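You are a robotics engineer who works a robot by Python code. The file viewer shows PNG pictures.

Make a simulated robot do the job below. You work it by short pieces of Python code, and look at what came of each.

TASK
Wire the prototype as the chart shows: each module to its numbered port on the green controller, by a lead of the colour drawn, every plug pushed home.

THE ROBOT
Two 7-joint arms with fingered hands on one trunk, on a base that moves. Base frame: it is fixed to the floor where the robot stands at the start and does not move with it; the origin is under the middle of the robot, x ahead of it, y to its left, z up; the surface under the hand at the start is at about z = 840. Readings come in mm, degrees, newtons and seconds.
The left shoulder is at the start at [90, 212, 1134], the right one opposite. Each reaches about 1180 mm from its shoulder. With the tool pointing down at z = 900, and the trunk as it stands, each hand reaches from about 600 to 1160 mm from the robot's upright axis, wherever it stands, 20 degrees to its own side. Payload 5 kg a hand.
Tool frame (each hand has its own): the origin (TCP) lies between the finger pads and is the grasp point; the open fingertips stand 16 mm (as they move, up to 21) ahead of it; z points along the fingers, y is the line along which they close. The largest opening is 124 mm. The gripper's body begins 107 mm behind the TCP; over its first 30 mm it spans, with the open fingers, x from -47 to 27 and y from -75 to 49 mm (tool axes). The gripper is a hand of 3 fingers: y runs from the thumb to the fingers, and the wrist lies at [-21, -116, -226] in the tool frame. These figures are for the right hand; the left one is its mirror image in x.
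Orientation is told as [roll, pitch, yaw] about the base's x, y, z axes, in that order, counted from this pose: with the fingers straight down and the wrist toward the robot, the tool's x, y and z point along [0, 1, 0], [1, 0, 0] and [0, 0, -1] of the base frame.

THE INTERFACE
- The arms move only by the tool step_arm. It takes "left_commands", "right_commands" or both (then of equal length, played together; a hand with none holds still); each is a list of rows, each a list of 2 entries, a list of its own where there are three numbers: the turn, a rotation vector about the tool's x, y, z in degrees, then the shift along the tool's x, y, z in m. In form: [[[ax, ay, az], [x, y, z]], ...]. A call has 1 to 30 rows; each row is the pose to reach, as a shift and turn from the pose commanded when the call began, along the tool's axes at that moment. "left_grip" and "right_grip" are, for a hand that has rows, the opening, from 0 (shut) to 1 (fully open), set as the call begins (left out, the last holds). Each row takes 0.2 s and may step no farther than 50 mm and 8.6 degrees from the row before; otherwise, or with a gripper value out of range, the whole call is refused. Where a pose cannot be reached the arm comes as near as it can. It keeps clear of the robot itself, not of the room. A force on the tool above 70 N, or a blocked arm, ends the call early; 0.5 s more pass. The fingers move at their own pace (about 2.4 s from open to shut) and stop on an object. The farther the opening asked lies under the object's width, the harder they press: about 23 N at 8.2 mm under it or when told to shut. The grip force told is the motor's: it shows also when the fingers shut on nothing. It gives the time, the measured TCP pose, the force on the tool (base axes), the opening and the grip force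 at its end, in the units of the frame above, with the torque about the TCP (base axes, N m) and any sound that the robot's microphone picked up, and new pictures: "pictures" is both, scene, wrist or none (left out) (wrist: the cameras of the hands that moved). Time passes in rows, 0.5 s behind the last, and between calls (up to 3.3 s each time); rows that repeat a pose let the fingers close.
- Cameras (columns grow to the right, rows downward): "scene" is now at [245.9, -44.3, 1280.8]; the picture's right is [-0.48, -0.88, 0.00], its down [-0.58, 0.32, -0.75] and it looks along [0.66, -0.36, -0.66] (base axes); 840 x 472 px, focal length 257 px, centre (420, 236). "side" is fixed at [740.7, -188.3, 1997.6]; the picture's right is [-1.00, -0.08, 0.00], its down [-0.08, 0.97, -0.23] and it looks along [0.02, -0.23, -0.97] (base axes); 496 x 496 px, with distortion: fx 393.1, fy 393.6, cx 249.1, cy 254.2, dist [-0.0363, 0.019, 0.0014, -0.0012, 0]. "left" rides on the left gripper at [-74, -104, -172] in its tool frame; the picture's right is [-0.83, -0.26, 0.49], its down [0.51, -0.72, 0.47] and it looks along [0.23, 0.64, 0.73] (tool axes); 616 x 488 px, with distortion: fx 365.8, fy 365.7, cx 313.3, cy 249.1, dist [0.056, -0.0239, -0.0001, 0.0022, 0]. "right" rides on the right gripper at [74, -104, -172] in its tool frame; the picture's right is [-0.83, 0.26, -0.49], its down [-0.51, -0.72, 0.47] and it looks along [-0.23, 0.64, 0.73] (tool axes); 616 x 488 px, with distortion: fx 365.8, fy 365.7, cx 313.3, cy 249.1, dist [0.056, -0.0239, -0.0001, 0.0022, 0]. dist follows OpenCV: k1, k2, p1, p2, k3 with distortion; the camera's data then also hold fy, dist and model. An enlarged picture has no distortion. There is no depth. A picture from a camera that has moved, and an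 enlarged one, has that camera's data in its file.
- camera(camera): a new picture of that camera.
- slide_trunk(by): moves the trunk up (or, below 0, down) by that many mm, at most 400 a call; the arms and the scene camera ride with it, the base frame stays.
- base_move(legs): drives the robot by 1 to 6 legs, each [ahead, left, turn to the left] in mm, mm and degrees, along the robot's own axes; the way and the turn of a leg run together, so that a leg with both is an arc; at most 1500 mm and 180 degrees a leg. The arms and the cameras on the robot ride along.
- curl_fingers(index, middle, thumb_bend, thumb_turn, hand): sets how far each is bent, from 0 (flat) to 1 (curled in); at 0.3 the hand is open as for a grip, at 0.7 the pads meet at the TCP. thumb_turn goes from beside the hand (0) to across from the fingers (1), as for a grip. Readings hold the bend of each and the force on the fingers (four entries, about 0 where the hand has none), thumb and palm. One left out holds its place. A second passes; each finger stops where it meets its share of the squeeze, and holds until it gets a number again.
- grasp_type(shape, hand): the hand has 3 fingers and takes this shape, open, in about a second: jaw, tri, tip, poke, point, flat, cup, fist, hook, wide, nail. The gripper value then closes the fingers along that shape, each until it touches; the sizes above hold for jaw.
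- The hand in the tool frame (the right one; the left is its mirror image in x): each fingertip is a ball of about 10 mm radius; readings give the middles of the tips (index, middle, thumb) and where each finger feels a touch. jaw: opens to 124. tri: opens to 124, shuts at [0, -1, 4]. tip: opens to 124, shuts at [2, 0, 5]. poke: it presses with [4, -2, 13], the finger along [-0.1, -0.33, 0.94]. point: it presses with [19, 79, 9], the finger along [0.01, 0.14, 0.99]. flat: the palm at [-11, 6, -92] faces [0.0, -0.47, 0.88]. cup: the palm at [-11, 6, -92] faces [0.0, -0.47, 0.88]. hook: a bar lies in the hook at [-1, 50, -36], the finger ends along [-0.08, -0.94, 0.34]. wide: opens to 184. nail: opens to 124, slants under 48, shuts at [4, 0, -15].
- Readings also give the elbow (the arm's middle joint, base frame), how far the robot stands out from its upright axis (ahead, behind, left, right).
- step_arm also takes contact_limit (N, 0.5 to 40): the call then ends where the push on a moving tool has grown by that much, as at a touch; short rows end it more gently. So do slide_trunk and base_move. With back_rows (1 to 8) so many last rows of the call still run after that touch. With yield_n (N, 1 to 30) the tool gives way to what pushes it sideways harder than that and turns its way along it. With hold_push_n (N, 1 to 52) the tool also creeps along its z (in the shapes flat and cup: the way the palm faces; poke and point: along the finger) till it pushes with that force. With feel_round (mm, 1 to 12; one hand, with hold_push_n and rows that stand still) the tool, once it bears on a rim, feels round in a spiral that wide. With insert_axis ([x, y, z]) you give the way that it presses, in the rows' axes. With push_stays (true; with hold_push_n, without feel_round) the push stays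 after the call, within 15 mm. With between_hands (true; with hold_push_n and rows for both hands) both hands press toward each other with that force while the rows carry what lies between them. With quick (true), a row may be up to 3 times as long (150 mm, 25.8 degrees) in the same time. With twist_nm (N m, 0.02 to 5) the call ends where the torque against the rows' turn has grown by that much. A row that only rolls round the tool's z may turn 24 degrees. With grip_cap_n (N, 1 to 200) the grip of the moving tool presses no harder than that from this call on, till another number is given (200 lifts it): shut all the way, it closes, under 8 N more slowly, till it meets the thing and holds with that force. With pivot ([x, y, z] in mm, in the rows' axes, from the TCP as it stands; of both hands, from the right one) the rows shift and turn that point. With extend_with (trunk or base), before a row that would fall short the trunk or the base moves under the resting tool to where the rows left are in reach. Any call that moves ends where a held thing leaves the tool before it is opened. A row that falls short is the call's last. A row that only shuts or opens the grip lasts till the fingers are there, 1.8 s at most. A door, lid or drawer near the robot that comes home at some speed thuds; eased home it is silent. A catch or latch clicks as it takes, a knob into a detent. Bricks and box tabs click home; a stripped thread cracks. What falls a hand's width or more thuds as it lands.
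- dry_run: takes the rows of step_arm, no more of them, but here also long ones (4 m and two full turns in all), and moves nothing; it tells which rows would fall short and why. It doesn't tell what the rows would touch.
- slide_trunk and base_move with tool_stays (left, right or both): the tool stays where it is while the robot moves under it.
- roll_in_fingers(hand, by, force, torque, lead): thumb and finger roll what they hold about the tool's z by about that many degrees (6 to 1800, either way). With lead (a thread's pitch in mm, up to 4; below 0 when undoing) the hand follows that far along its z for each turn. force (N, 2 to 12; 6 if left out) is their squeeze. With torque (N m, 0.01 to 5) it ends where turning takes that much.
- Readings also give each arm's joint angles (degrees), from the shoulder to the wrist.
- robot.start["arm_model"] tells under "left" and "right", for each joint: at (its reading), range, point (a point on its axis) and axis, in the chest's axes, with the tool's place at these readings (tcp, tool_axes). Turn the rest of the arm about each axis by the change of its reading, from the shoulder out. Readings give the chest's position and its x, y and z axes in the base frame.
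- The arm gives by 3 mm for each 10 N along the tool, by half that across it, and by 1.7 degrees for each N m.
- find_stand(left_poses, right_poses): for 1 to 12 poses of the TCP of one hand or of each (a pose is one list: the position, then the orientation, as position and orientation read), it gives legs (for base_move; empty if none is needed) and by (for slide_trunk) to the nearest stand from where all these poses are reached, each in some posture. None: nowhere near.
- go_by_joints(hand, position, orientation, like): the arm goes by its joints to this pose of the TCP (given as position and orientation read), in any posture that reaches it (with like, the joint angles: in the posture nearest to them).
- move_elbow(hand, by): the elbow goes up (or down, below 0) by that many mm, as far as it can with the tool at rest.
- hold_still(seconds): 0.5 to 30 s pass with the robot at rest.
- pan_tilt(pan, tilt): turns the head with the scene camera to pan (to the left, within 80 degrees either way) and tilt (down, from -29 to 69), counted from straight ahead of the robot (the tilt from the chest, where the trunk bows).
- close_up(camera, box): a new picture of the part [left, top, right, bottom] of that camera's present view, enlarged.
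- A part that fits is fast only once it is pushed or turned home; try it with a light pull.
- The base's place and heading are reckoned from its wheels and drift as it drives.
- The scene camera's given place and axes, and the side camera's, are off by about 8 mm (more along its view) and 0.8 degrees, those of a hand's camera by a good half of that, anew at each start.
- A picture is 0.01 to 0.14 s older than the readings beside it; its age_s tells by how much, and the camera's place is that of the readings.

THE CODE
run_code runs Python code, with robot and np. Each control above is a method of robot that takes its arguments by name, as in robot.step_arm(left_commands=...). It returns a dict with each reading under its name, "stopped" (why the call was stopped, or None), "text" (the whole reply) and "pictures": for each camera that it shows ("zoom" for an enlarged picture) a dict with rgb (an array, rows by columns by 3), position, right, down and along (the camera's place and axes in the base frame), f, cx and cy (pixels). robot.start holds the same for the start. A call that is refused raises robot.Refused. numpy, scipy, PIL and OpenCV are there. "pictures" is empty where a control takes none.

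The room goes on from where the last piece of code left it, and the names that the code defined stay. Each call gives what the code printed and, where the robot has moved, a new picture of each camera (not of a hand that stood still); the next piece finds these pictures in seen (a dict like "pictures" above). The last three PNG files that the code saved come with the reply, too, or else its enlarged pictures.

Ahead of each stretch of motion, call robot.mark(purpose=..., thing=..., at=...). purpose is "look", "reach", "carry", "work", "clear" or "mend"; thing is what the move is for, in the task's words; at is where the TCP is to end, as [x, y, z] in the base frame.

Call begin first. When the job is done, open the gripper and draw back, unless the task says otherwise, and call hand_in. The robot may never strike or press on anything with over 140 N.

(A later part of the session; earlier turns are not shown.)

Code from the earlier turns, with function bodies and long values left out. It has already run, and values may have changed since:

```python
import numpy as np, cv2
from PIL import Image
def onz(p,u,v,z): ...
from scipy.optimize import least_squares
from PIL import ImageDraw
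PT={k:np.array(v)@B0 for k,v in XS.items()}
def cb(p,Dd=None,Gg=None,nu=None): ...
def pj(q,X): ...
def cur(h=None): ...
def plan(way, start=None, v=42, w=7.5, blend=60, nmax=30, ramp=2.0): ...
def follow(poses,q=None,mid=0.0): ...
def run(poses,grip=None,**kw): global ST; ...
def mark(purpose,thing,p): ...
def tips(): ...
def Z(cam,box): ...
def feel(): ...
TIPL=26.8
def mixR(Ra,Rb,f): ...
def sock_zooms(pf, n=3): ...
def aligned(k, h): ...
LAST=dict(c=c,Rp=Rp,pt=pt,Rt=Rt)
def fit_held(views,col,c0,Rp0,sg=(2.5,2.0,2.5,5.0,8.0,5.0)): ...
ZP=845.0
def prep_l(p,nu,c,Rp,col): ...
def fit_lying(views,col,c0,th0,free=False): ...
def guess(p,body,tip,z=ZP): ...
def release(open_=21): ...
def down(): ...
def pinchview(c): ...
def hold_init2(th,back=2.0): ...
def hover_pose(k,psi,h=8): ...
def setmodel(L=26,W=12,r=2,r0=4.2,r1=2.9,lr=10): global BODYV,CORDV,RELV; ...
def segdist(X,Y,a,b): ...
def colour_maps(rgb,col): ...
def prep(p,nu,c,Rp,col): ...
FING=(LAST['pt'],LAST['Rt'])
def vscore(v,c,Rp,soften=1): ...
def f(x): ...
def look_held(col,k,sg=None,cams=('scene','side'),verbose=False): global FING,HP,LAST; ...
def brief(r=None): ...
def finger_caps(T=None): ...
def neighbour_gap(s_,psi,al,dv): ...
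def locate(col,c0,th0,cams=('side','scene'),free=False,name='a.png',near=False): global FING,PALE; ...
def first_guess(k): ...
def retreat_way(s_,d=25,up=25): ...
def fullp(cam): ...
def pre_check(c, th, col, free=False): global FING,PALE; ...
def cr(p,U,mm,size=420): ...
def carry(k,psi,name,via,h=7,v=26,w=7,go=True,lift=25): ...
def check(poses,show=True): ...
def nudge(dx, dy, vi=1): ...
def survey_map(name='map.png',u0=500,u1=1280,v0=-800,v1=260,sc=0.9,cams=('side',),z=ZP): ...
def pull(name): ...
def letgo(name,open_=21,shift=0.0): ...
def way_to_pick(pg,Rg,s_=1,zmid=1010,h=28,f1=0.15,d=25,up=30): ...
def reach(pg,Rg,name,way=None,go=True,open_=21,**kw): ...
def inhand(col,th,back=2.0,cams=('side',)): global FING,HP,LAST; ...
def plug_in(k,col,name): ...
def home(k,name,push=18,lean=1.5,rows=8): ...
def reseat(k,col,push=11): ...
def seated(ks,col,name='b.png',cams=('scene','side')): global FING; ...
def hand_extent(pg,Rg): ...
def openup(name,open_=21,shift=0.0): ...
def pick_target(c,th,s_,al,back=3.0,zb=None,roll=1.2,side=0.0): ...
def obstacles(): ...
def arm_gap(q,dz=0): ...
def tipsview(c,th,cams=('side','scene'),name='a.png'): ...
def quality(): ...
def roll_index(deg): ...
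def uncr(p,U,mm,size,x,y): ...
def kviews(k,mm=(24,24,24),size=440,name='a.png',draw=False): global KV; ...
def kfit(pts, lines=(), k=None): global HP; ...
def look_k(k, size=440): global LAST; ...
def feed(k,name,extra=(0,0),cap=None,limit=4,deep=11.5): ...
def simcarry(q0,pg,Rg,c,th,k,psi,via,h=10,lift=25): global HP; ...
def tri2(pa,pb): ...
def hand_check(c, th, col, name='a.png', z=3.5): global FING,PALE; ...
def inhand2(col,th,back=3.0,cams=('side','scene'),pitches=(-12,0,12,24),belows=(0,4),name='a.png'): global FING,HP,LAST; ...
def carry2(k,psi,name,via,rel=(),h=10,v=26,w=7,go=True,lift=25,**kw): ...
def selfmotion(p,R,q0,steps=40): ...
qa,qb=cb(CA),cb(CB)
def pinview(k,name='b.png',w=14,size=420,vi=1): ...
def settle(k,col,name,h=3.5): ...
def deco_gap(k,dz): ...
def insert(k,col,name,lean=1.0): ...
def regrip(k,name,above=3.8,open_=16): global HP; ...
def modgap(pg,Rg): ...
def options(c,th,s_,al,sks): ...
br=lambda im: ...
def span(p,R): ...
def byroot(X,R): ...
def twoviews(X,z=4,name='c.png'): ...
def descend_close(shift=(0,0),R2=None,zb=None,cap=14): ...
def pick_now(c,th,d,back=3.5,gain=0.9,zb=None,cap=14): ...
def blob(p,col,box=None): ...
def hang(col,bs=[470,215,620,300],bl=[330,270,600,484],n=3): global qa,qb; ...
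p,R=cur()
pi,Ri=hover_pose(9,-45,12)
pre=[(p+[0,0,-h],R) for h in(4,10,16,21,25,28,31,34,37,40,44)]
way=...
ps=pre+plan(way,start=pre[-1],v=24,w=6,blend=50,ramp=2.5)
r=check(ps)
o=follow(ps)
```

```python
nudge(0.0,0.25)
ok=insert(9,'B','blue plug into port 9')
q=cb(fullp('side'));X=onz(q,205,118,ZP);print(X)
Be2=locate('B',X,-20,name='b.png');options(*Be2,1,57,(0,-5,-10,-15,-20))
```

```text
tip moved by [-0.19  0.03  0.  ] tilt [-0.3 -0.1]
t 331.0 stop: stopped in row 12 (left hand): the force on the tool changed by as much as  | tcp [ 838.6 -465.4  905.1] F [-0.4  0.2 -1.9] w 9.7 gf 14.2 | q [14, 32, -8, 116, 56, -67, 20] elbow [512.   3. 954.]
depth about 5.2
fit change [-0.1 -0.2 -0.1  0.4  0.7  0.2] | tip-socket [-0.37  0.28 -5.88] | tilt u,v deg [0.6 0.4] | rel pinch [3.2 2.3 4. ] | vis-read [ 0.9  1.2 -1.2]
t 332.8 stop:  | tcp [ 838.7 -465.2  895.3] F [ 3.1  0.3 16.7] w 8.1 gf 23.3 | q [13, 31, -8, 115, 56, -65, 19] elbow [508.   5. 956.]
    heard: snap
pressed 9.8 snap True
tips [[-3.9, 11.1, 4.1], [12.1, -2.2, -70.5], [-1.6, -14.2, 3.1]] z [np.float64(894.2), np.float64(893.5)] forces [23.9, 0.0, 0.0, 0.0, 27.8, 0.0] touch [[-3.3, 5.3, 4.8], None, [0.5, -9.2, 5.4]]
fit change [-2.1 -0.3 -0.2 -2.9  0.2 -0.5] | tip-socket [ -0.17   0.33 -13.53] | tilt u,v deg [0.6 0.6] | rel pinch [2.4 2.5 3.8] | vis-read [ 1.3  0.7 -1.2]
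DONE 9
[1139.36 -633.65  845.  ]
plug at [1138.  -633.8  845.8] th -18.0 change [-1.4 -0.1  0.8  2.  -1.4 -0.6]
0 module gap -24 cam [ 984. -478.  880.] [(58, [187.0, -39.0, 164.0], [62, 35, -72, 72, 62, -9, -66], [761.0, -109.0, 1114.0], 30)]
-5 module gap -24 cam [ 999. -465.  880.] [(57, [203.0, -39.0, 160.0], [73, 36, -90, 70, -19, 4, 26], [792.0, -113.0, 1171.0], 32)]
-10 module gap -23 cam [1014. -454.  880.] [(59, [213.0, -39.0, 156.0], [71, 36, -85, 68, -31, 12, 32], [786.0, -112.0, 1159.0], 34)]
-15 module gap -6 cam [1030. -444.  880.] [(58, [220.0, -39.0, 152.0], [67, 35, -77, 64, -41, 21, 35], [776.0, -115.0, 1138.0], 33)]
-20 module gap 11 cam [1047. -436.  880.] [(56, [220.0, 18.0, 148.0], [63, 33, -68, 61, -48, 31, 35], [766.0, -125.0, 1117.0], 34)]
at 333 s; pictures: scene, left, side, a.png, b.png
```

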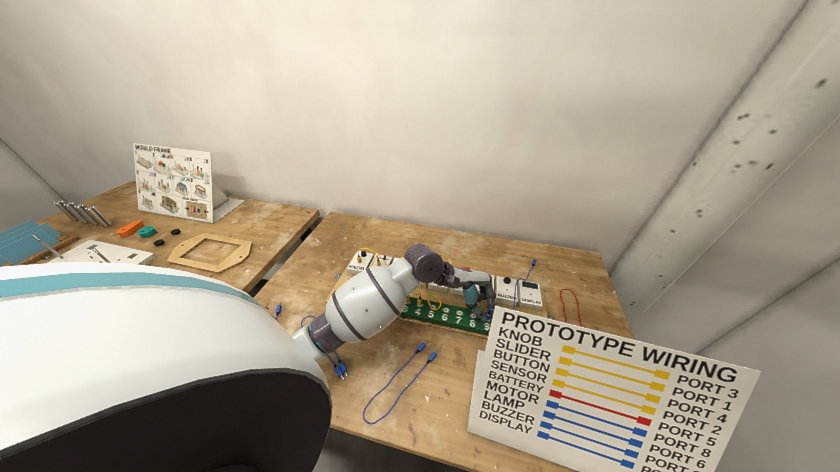

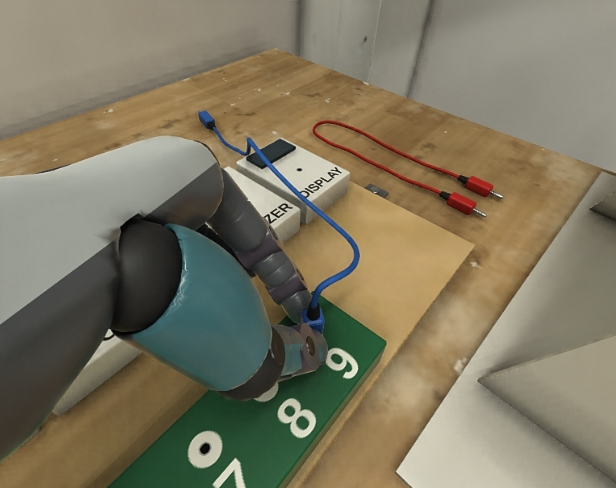

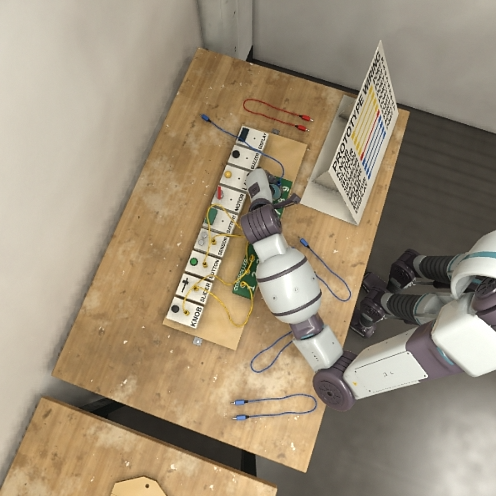

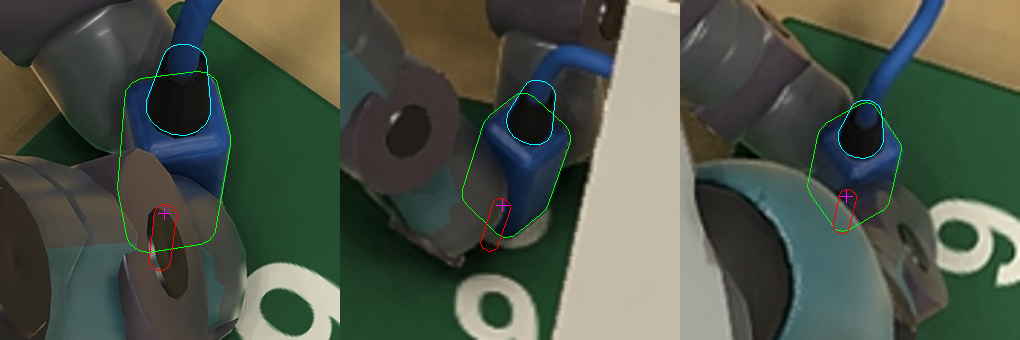

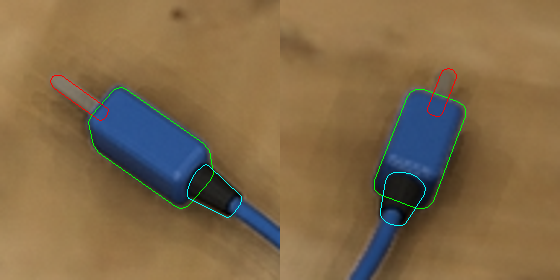

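```python
c,th=Be2;c[2]=ZP;sk=-20
pg,Rg=pick_target(c,th+sk,1,57,back=3.2,roll=0.5)
p,R=cur();w0=retreat_way(1,28,30)
way=[w0,(np.array([940,-460,1040.]),mixR(R,Rg,0.2)),(pg+[-5,20,135],mixR(R,Rg,0.92)),(pg+[0,0,55],Rg),(pg+[0,0,26],Rg)]
ps=plan(way,v=32,w=7.5,blend=50,ramp=3);r=check(ps);o=follow(ps+[(pg,Rg)])
print([(round(a[1]),round(a[2][1]),arm_gap(a[4])[0]) for a in o]);print(np.degrees(o[-1][4]).round(),o[-1][5].round())
for a in selfmotion(pg,Rg,o[-1][4],steps=25)[::4]: print(np.degrees(a[1]).round(),a[2].round(),round(a[3]),a[4],round(a[5]))
```

```text
24 rows; model ok True margin 27 arm clr(chart,table,wall) [153.  45. 166.] hand clr [ 81.  16. 148.] end q [  48.   21.  -26.   64.   88.  -51. -131.] elbow [ 697. -178. 1022.]
dry: every row is in reach
[(29, 47, 77), (28, 51, 87), (27, 58, 105), (27, 67, 121), (28, 78, 132), (30, 89, 143), (32, 101, 147), (34, 108, 145), (36, 110, 138), (38, 112, 133), (41, 114, 128), (43, 116, 125), (46, 119, 121), (49, 121, 115), (52, 124, 110), (54, 109, 106), (52, 110, 104), (51, 111, 102), (49, 110, 98), (48, 99, 88), (46, 85, 72), (44, 63, 50), (42, 50, 37), (41, 45, 33), (38, 24, 11)]
[  48.   19.  -25.   60.   89.  -50. -134.] [ 693. -187. 1018.]
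[  69.   34.  -79.   60.  148.  -28. -154.] [ 782. -123. 1146.] 16 37 225
[  65.   33.  -73.   60.  139.  -29. -149.] [ 773. -124. 1130.] 23 35 223
[  62.   32.  -65.   60.  130.  -32. -145.] [ 762. -126. 1111.] 27 31 219
[  58.   31.  -57.   60.  120.  -35. -141.] [ 749. -132. 1090.] 31 27 214
[  55.   28.  -48.   60.  111.  -39. -137.] [ 733. -142. 1067.] 35 22 207
[  51.   25.  -38.   60.  101.  -44. -135.] [ 716. -158. 1044.] 37 17 198
[  48.   21.  -28.   60.   92.  -49. -134.] [ 697. -180. 1022.] 38 12 184
[  46.   15.  -15.   60.   81.  -56. -135.] [ 675. -216. 1002.] 37 8 155
[  45.    9.   -5.   60.   72.  -62. -137.] [ 658. -249.  991.] 32 6 124
[  45.    4.    5.   60.   63.  -67. -139.] [ 645. -286.  987.] 27 7 87
[  46.   -2.   15.   60.   55.  -72. -142.] [ 634. -324.  990.] 21 9 49
[  48.   -7.   25.   60.   46.  -77. -146.] [ 627. -362. 1000.] 16 13 13
[  50.  -11.   35.   60.   37.  -81. -151.] [ 624. -397. 1017.] 12 18 -18
at 333 s; pictures: scene, side
```

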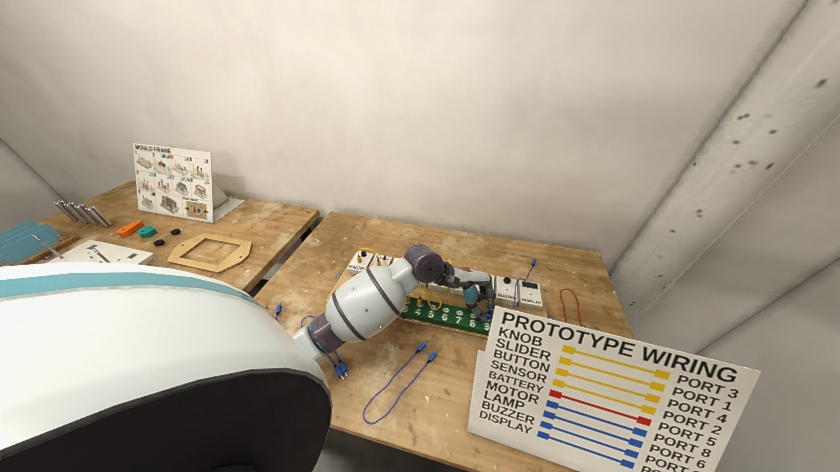

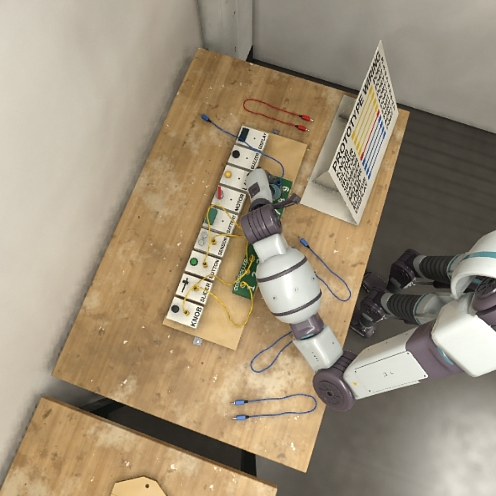

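```python
openup('blue plug in port 9',open_=21)
mark('reach','other plug of the BUZZER lead',pg)
ST=robot.move_elbow(hand='left',by=170);brief()
p,R=cur();w0=retreat_way(1,28,30)
way=[w0,(np.array([940,-460,1040.]),mixR(R,Rg,0.2)),(pg+[-5,20,135],mixR(R,Rg,0.92)),(pg+[0,0,55],Rg),(pg+[0,0,26],Rg)]
if reach(pg,Rg,'other plug of the BUZZER lead',way=way,open_=None):
    print(arm_gap(np.radians(ST['left_joint angles']),dz=-28));d=tipsview(c,th,name='b.png');d=hand_check(c,th,'B')
```

```text
t 334.1 stop:  | tcp [ 836.5 -466.3  893.4] F [ 0.5 -0.8  3.3] w 22.9 gf 0.0 | q [13, 31, -8, 115, 56, -66, 19] elbow [508.   5. 952.]
t 336.1 stop:  | tcp [ 835.6 -465.7  895.2] F [-0.3  0.8  8. ] w 21.1 gf 0.0 | q [32, 59, -44, 115, 61, -38, 41] elbow [ 633.  111. 1117.]
24 rows; model ok True margin 27 arm clr(chart,table,wall) [151.  53. 166.] hand clr [ 78.  16. 148.] end q [  54.   28.  -43.   64.  104.  -41. -132.] elbow [ 729. -140. 1062.]
dry: every row is in reach
t 341.3 stop:  | tcp [1132.3 -632.1  877.7] F [ 0.1 -0.5 -0.9] w 20.4 gf 0.0 | q [53, 28, -42, 63, 103, -41, -132] elbow [ 728. -142. 1059.]
(13, array([ 999., -367., 1021.]), array([ 994., -383.,  895.]))
by reading (along, across, up) [-0.5  1.6 29.2]
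pinch from plug centre (along, across, up) [-1.9 -1.5 29.1] | view shift [-0.9 -0.8  1.4] | by reading [-0.5  1.6 29.2]
at 341 s; pictures: scene, left, side, b.png, a.png
```

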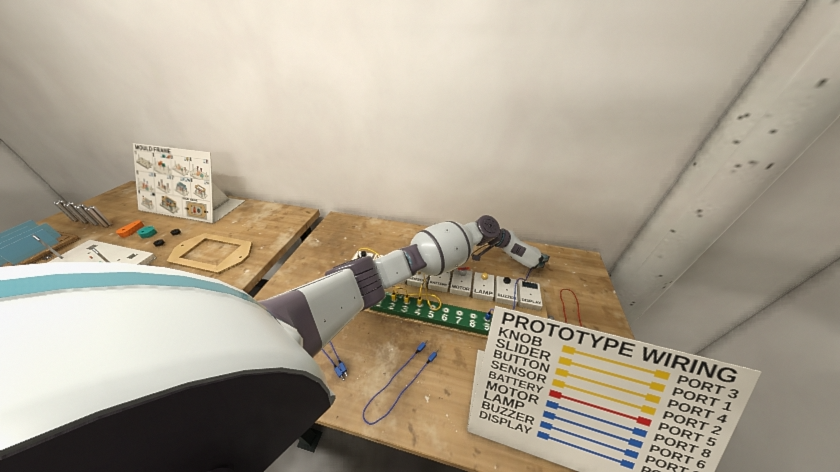

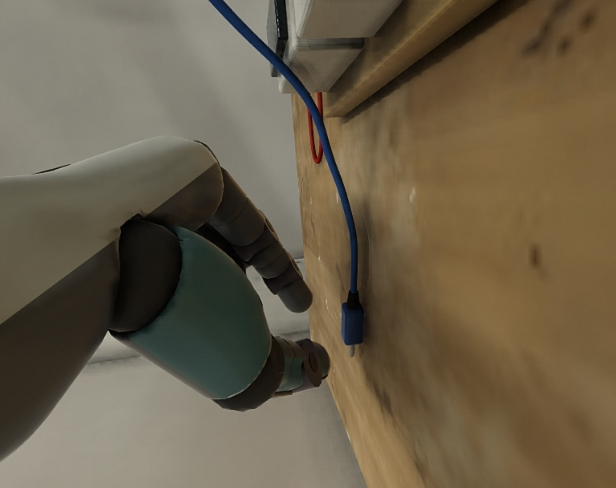

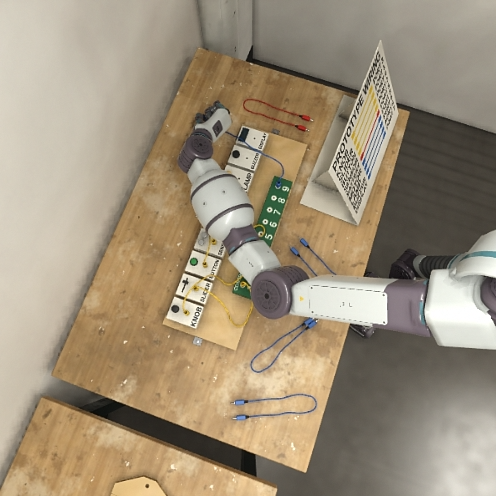

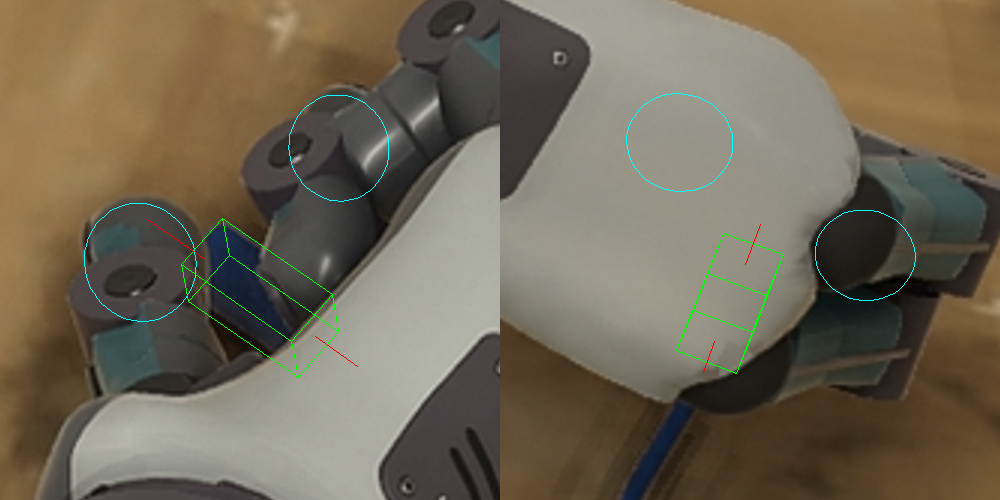

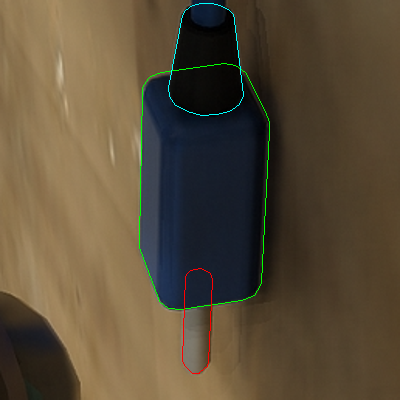

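```python
ok=pick_now(c,th,np.array([-1.2,-0.8,29]),back=3.3);print(arm_gap(np.radians(ST['left_joint angles'])))
inhand2('B',th-16,cams=('side',),name='b.png')
```

```text
t 344.6 stop: stopped in row 12 (left hand): the force on the tool changed by as much as  | tcp [1129.8 -630.7  852.8] F [0.5 0.2 2.1] w 21.4 gf 0.1 | q [52, 26, -41, 61, 104, -42, -136] elbow [ 720. -151. 1049.]
tips [[-1.5, 20.8, 5.0], [11.5, -3.9, -56.7], [1.7, -21.5, 2.9]] z [np.float64(850.4), np.float64(851.1)] forces [0.0, 0.0, 0.0, 0.1, 2.5, 0.0] touch [None, None, [-3.2, -25.2, 15.9]]
t 346.3 stop:  | tcp [1130.2 -631.   853.2] F [-0.6 -1.9  3.1] w 8.7 gf 13.7 | q [52, 26, -41, 61, 104, -42, -136] elbow [ 723. -152. 1048.]
tips [[-3.0, 10.1, 4.8], [12.2, -4.3, -67.4], [0.9, -15.4, 1.7]] z [np.float64(848.9), np.float64(851.9)] forces [15.0, 0.0, 0.1, 0.1, 11.5, 0.0] touch [[-4.1, 7.7, 7.3], None, [0.8, -6.6, 4.0]]
held True
touches below the pinch line [ 2.7 -0.4] pinch height 850.4
(19, array([ 997., -368.,  999.]), array([ 994., -383.,  895.]))
[(27, 16), (26, 15), (25, -5), (25, -5), (24, -5), (24, -4), (24, -5), (21, -2)]
centre [1135.5 -633.2  851.5] index [-4.1 12.5  3.1] thumb [ -2.7 -12.1  -5.1] roll 11.8 pitch 15.7 pin to tool z 48.9
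at 346 s; pictures: scene, left, side, a.png, b.png
```

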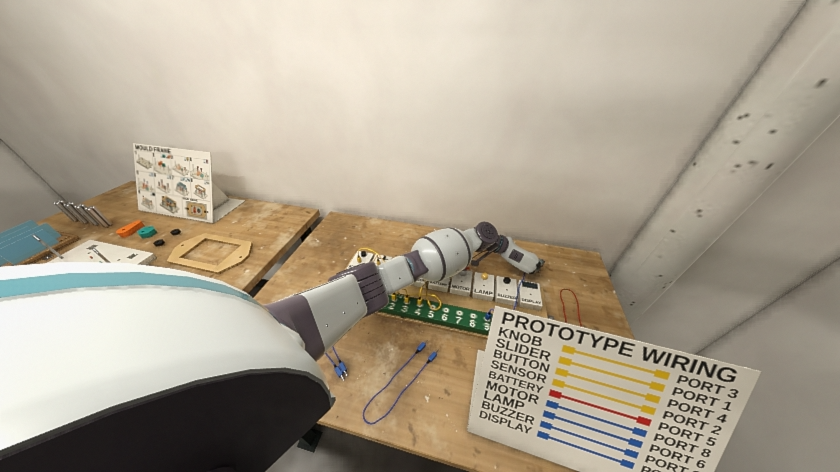

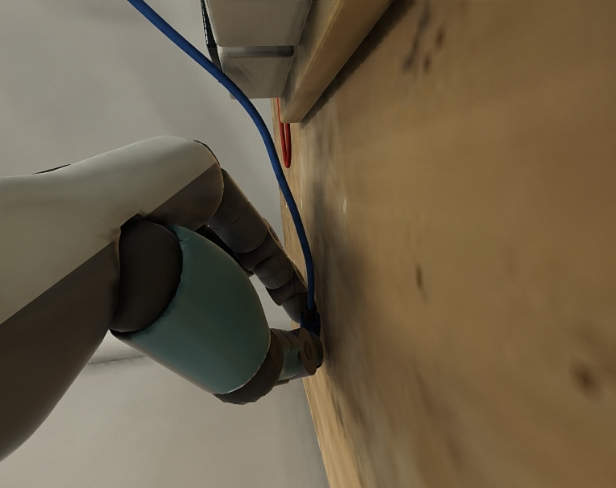

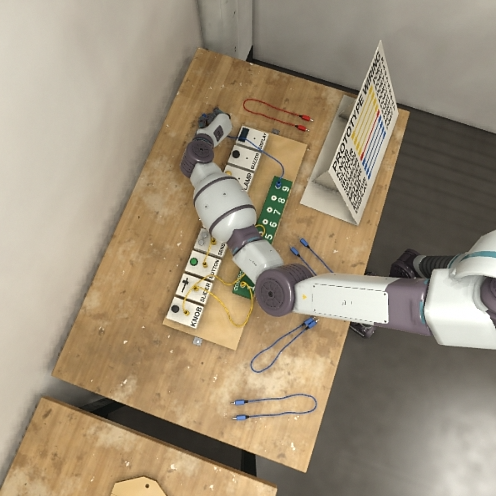

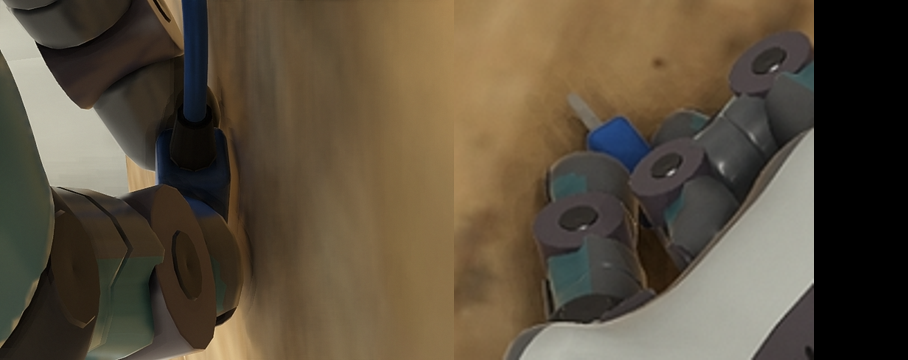

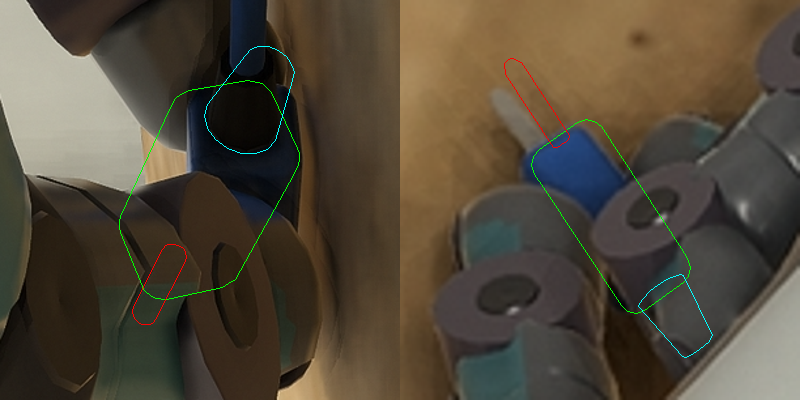

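```python
HP=hold_init2(th-20,3.3)
if carry2('buzzer',-90,'blue lead to the BUZZER socket',[((1085,-598,965),0.45)],rel=[(12,-8,55),(0,0,25)],lift=35,h=13):
    look_held('B','buzzer');pinview('buzzer');print(deco_gap('buzzer',-27))
```

```text
21 rows; model ok True margin 36 arm clr(chart,table,wall) [202.  32. 141.] hand clr [238.  19. 141.] end q [ 63.  39. -57.  72. 108. -69. -29.] elbow [ 766.  -73. 1139.]
dry: every row is in reach
arm gap 20
t 351.1 stop:  | tcp [ 962.5 -528.6  921.1] F [-0.8 -0.2  0.3] w 10.1 gf 6.5 | q [62, 39, -56, 72, 107, -70, -29] elbow [ 766.  -75. 1133.]
tips [[-3.2, 12.2, 5.7], [11.9, -2.2, -70.4], [-0.5, -16.4, 1.7]] z [np.float64(918.3), np.float64(919.6)] forces [5.6, 0.0, 0.0, 0.0, 5.6, 0.0] touch [[-3.1, 4.6, 4.7], None, [0.6, -6.5, 4.3]]
fit change [-0.5  0.4 -0.3 -5.2 -3.3 -3.9] | tip-socket [-2.36  0.69 11.26] | tilt u,v deg [-3.5  3.5] | rel pinch [2.9 2.2 2.9] | vis-read [ 0.   0.8 -1.2]
px per mm 15.4
11.2
at 351 s; pictures: scene, left, side, a.png, b.png
```

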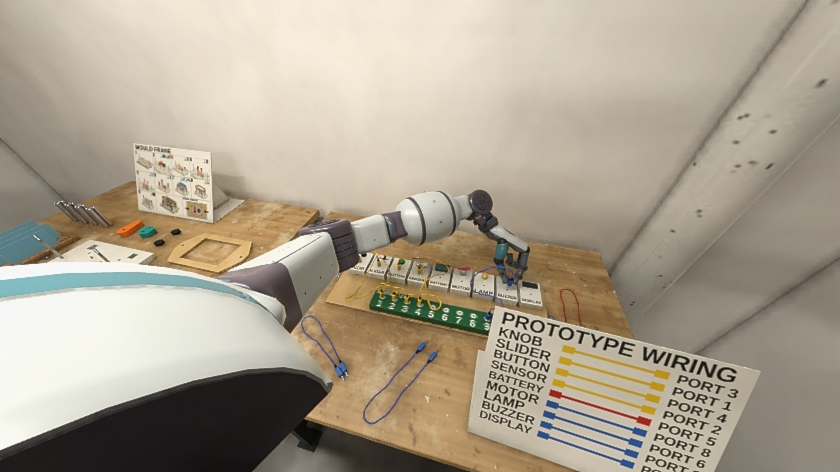

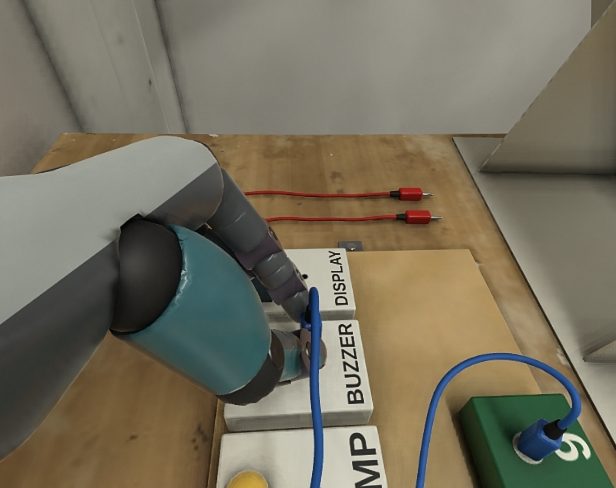

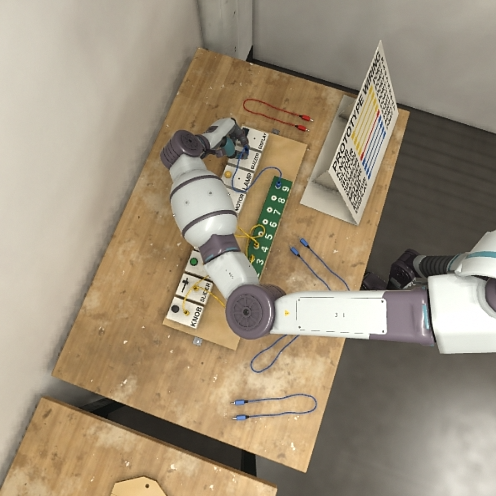

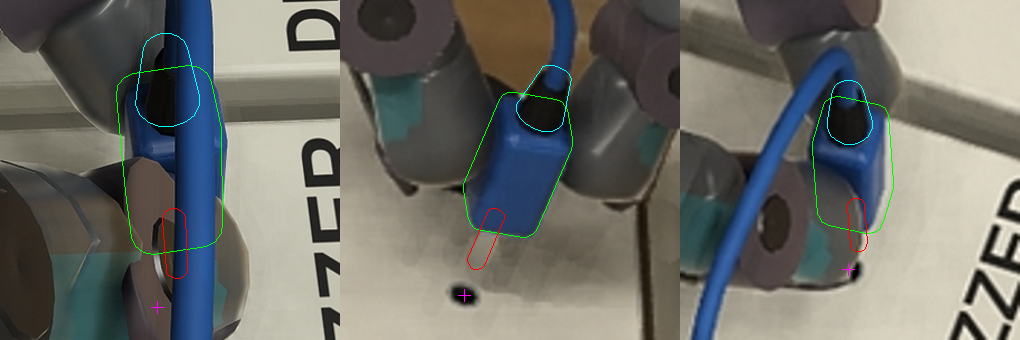

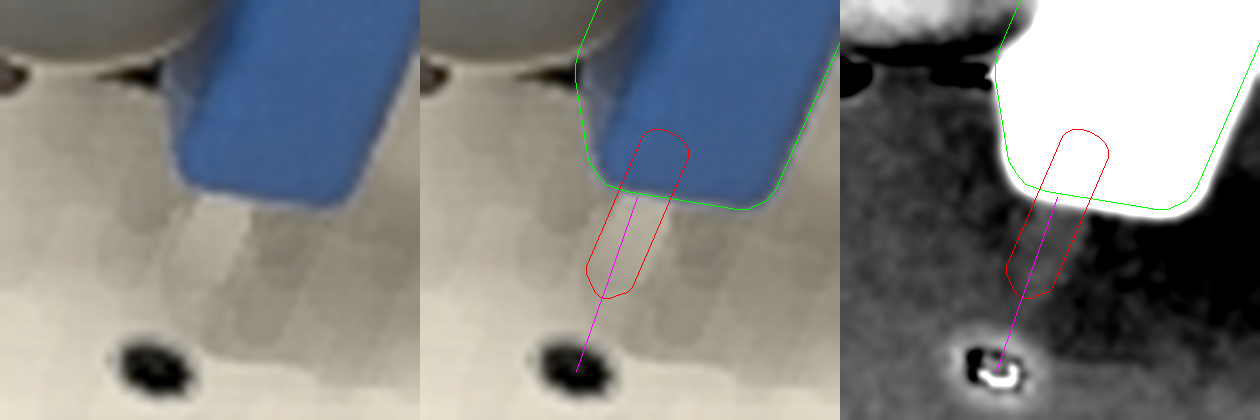

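```python
def settle(k,col,name,h=3.5,**kw):
    pa,Ra=aligned(k,h);mark('carry',name,pa)
    run(plan([(pa,Ra)],v=4,w=3.5),**kw);look_held(col,k);pinview(k)
settle('buzzer','B','blue lead to the BUZZER socket',h=4.5,grip=0.0,grip_cap_n=12);feel()
kviews('buzzer',mm=(22,24,24),size=440,name='c.png')
```

```text
t 352.0 stop:  | tcp [ 962.6 -526.7  916.5] F [-0.1 -0.8  0.8] w 8.3 gf 5.2 | q [60, 40, -55, 74, 107, -67, -32] elbow [ 756.  -61. 1127.]
fit change [-0.5 -1.4 -0.  -2.3 -0.4 -1.5] | tip-socket [-1.05  1.81  6.51] | tilt u,v deg [-0.5  1.9] | rel pinch [2.4 0.7 2.9] | vis-read [-0.4 -0.4 -1.4]
px per mm 15.4
tips [[-3.2, 12.2, 5.7], [11.8, -2.5, -70.2], [-0.5, -16.4, 1.7]] z [np.float64(914.2), np.float64(913.9)] forces [4.3, 0.0, 0.0, 0.0, 4.2, 0.0] touch [[-3.2, 4.4, 3.7], None, [0.3, -6.6, 4.6]]
at 352 s; pictures: scene, left, side, a.png, b.png, c.png
```

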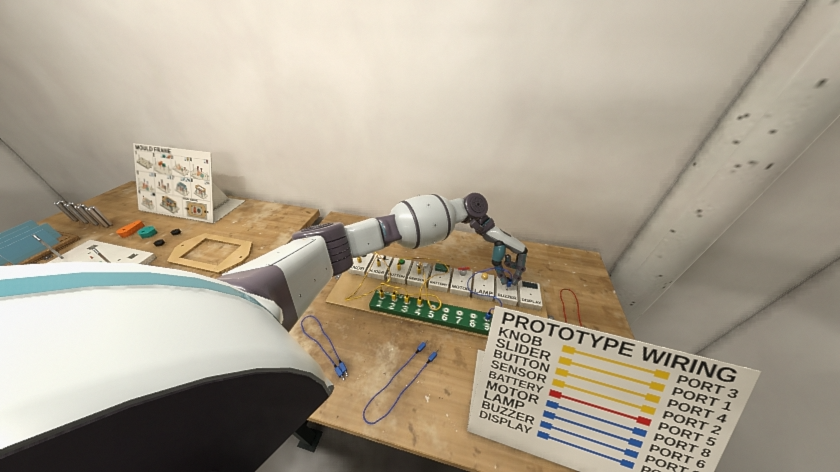

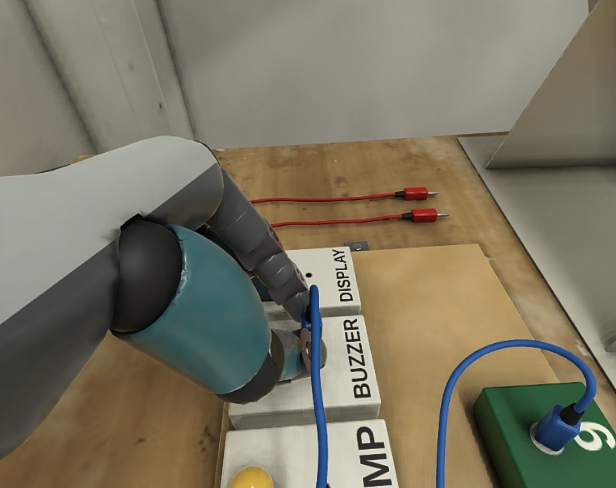

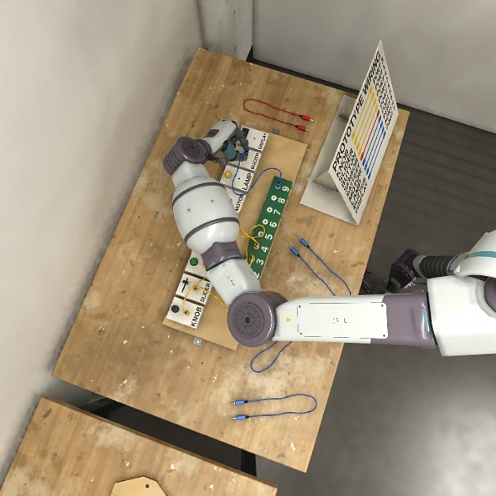

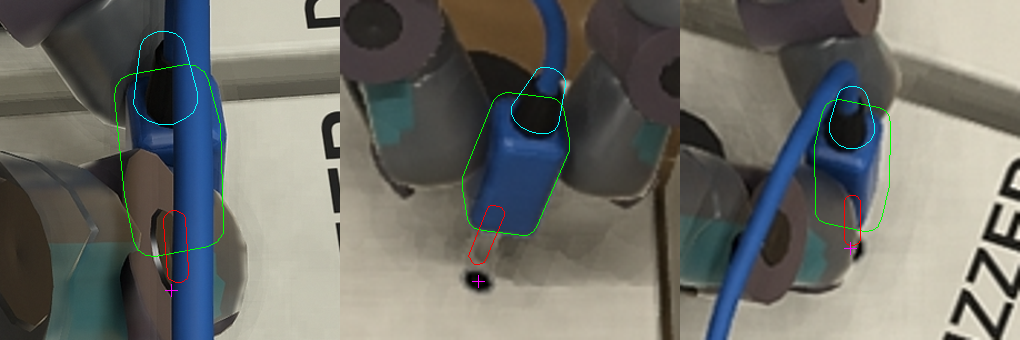

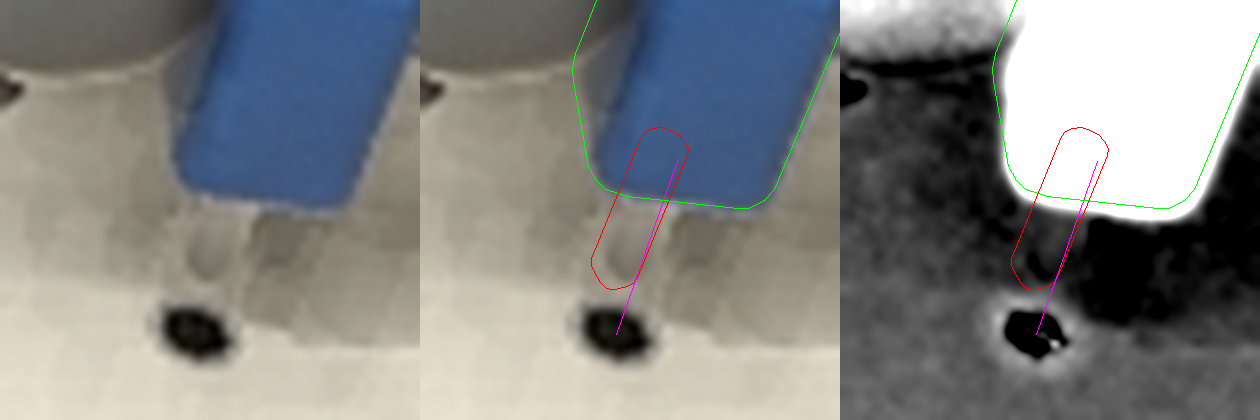

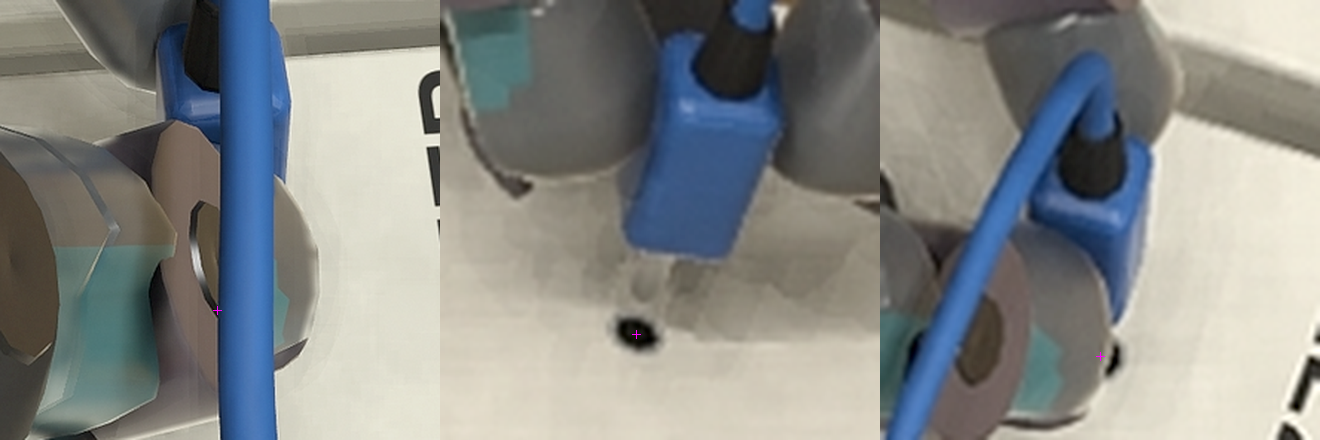

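```python
kfit([(1,-13,730,73),(1,26.5,642,302),(2,-13,1091,171),(2,-22.5,1098,131),(0,-13,223,60)],lines=[(1,656,262),(1,751,20)],k='buzzer')
kviews('buzzer',mm=(22,24,24),size=440,name='c.png',draw=True);pinview('buzzer')
```

```text
tip-socket [-0.26  0.8   5.17] tilt [1.2 0.4] res [-0.8  0.1 -0.4  0.5  5.  -0.7  3.3 -1.6 -3.8  0.6  0.1 -1.8] rel pinch [3.7 1.  3.1]
px per mm 15.3
at 352 s; pictures: c.png, b.png
```

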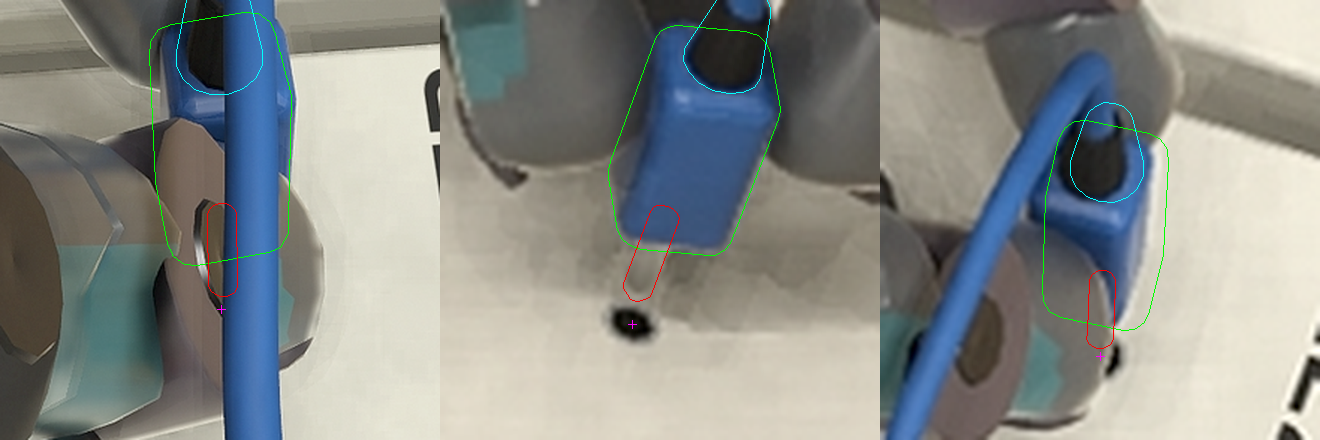

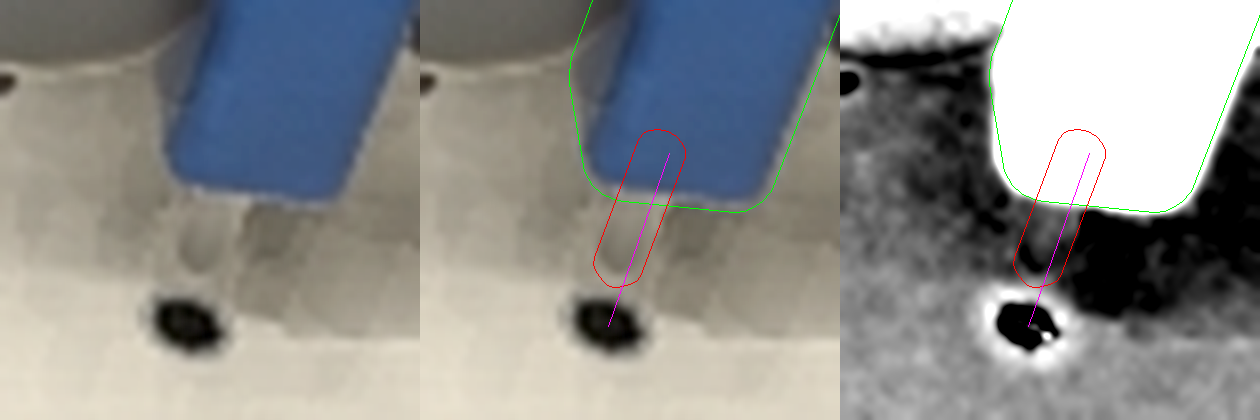

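```python
def refit(col,k,use=(1,2),starts=((0,0,0),(1.5,0,0),(1.5,1,-1))):
    global FING,HP
    FING=None;vs=[LAST['views'][i] for i in use];res=[]
    for s in starts:
        c,Rp,x,V=fit_held(vs,col,LAST['c']+s,LAST['Rp']);res.append((sum(vscore(v,c,Rp) for v in V),c,Rp))
        print(round(res[-1][0]),(c+TIPL*Rp[:,0]-PT[k]).round(2),np.degrees(Rp[:2,0]).round(1))
    _,c,Rp=max(res,key=lambda r:r[0]);LAST['c'],LAST['Rp']=c,Rp;HP=(LAST['Rt'].T@(c-LAST['pt']),LAST['Rt'].T@Rp)
refit('B','buzzer');kviews('buzzer',mm=(22,24,24),size=440,name='c.png',draw=True);pinview('buzzer')
```

```text
344 [ 2.76 -1.17  4.06] [ 2.1 -1.5]
344 [ 2.73 -1.18  4.03] [ 2.  -1.5]
345 [ 2.72 -1.14  4.02] [ 2.  -1.4]
px per mm 15.3
at 352 s; pictures: c.png, b.png
```

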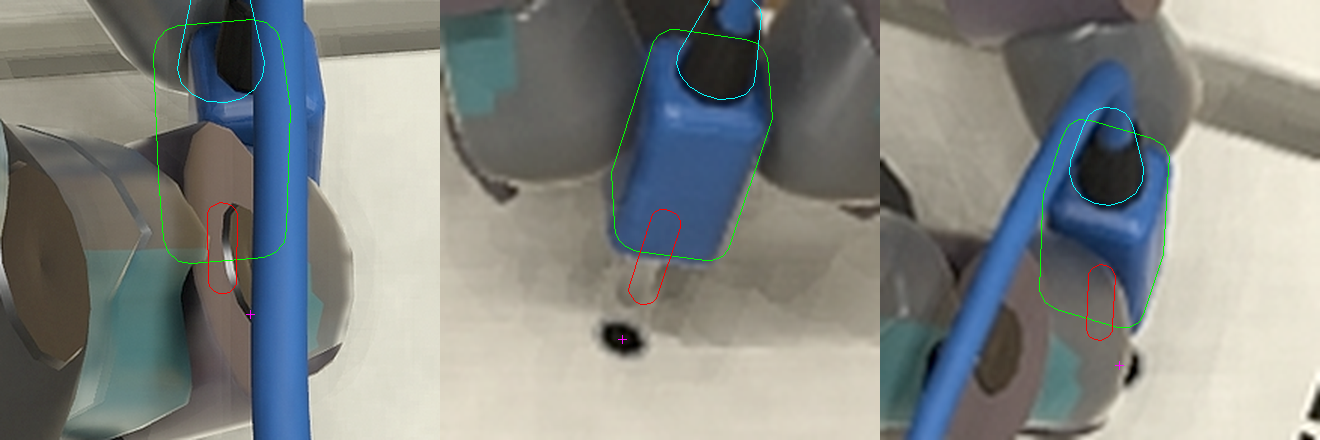

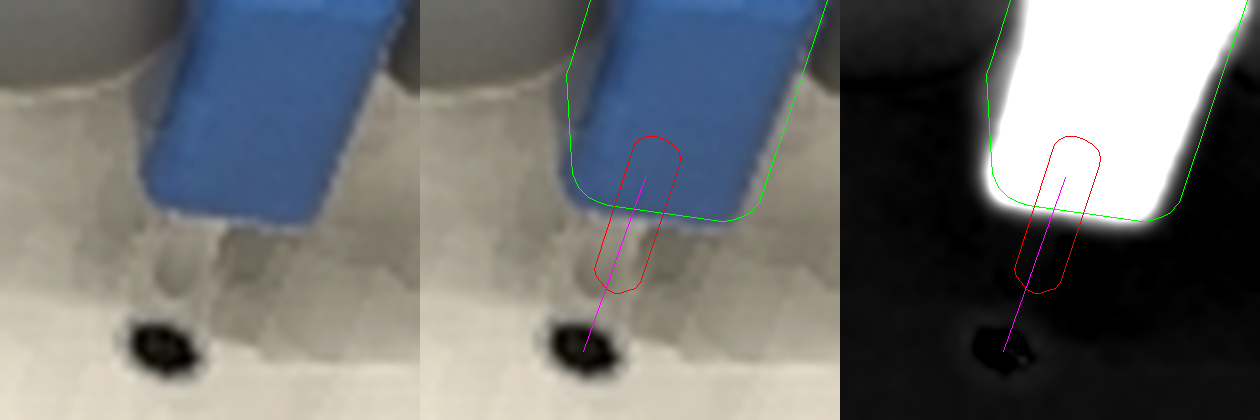

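```python
kfit([(1,-13,714,77),(1,26.5,632,303),(2,-13,1110,180),(2,-22.5,1117,141)],lines=[(1,645,268),(1,736,22)],k='buzzer')
kviews('buzzer',mm=(22,20,20),size=520,name='c.png',draw=True)
# how well the top view is registered here
p_,nu_=LAST['views'][2];q=cb(p_,nu=nu_);im=Image.fromarray(p_['rgb']).resize((992,992),Image.LANCZOS);d=ImageDraw.Draw(im)
for k in PT:
    x,y=(pj(q,PT[k])[0][0]+0.5)*2;d.line([(x-6,y),(x+6,y)],fill=(255,0,255));d.line([(x,y-6),(x,y+6)],fill=(255,0,255))
im.save('b.png');print(nu_.round(2),LAST['views'][0][1].round(2))
```

```text
tip-socket [ 2.88 -0.43  2.76] tilt [ 3.1 -0.4] res [-0.2  1.3  0.1 -0.3  0.5 -0.4 -0.5 -1.  -0.1 -0.6] rel pinch [6.2 2.1 1. ]
[-0.01 -0.    0.01 -0.   -0.01 -0.  ] [0. 0. 0. 0. 0. 0.]
at 352 s; pictures: c.png, b.png
```

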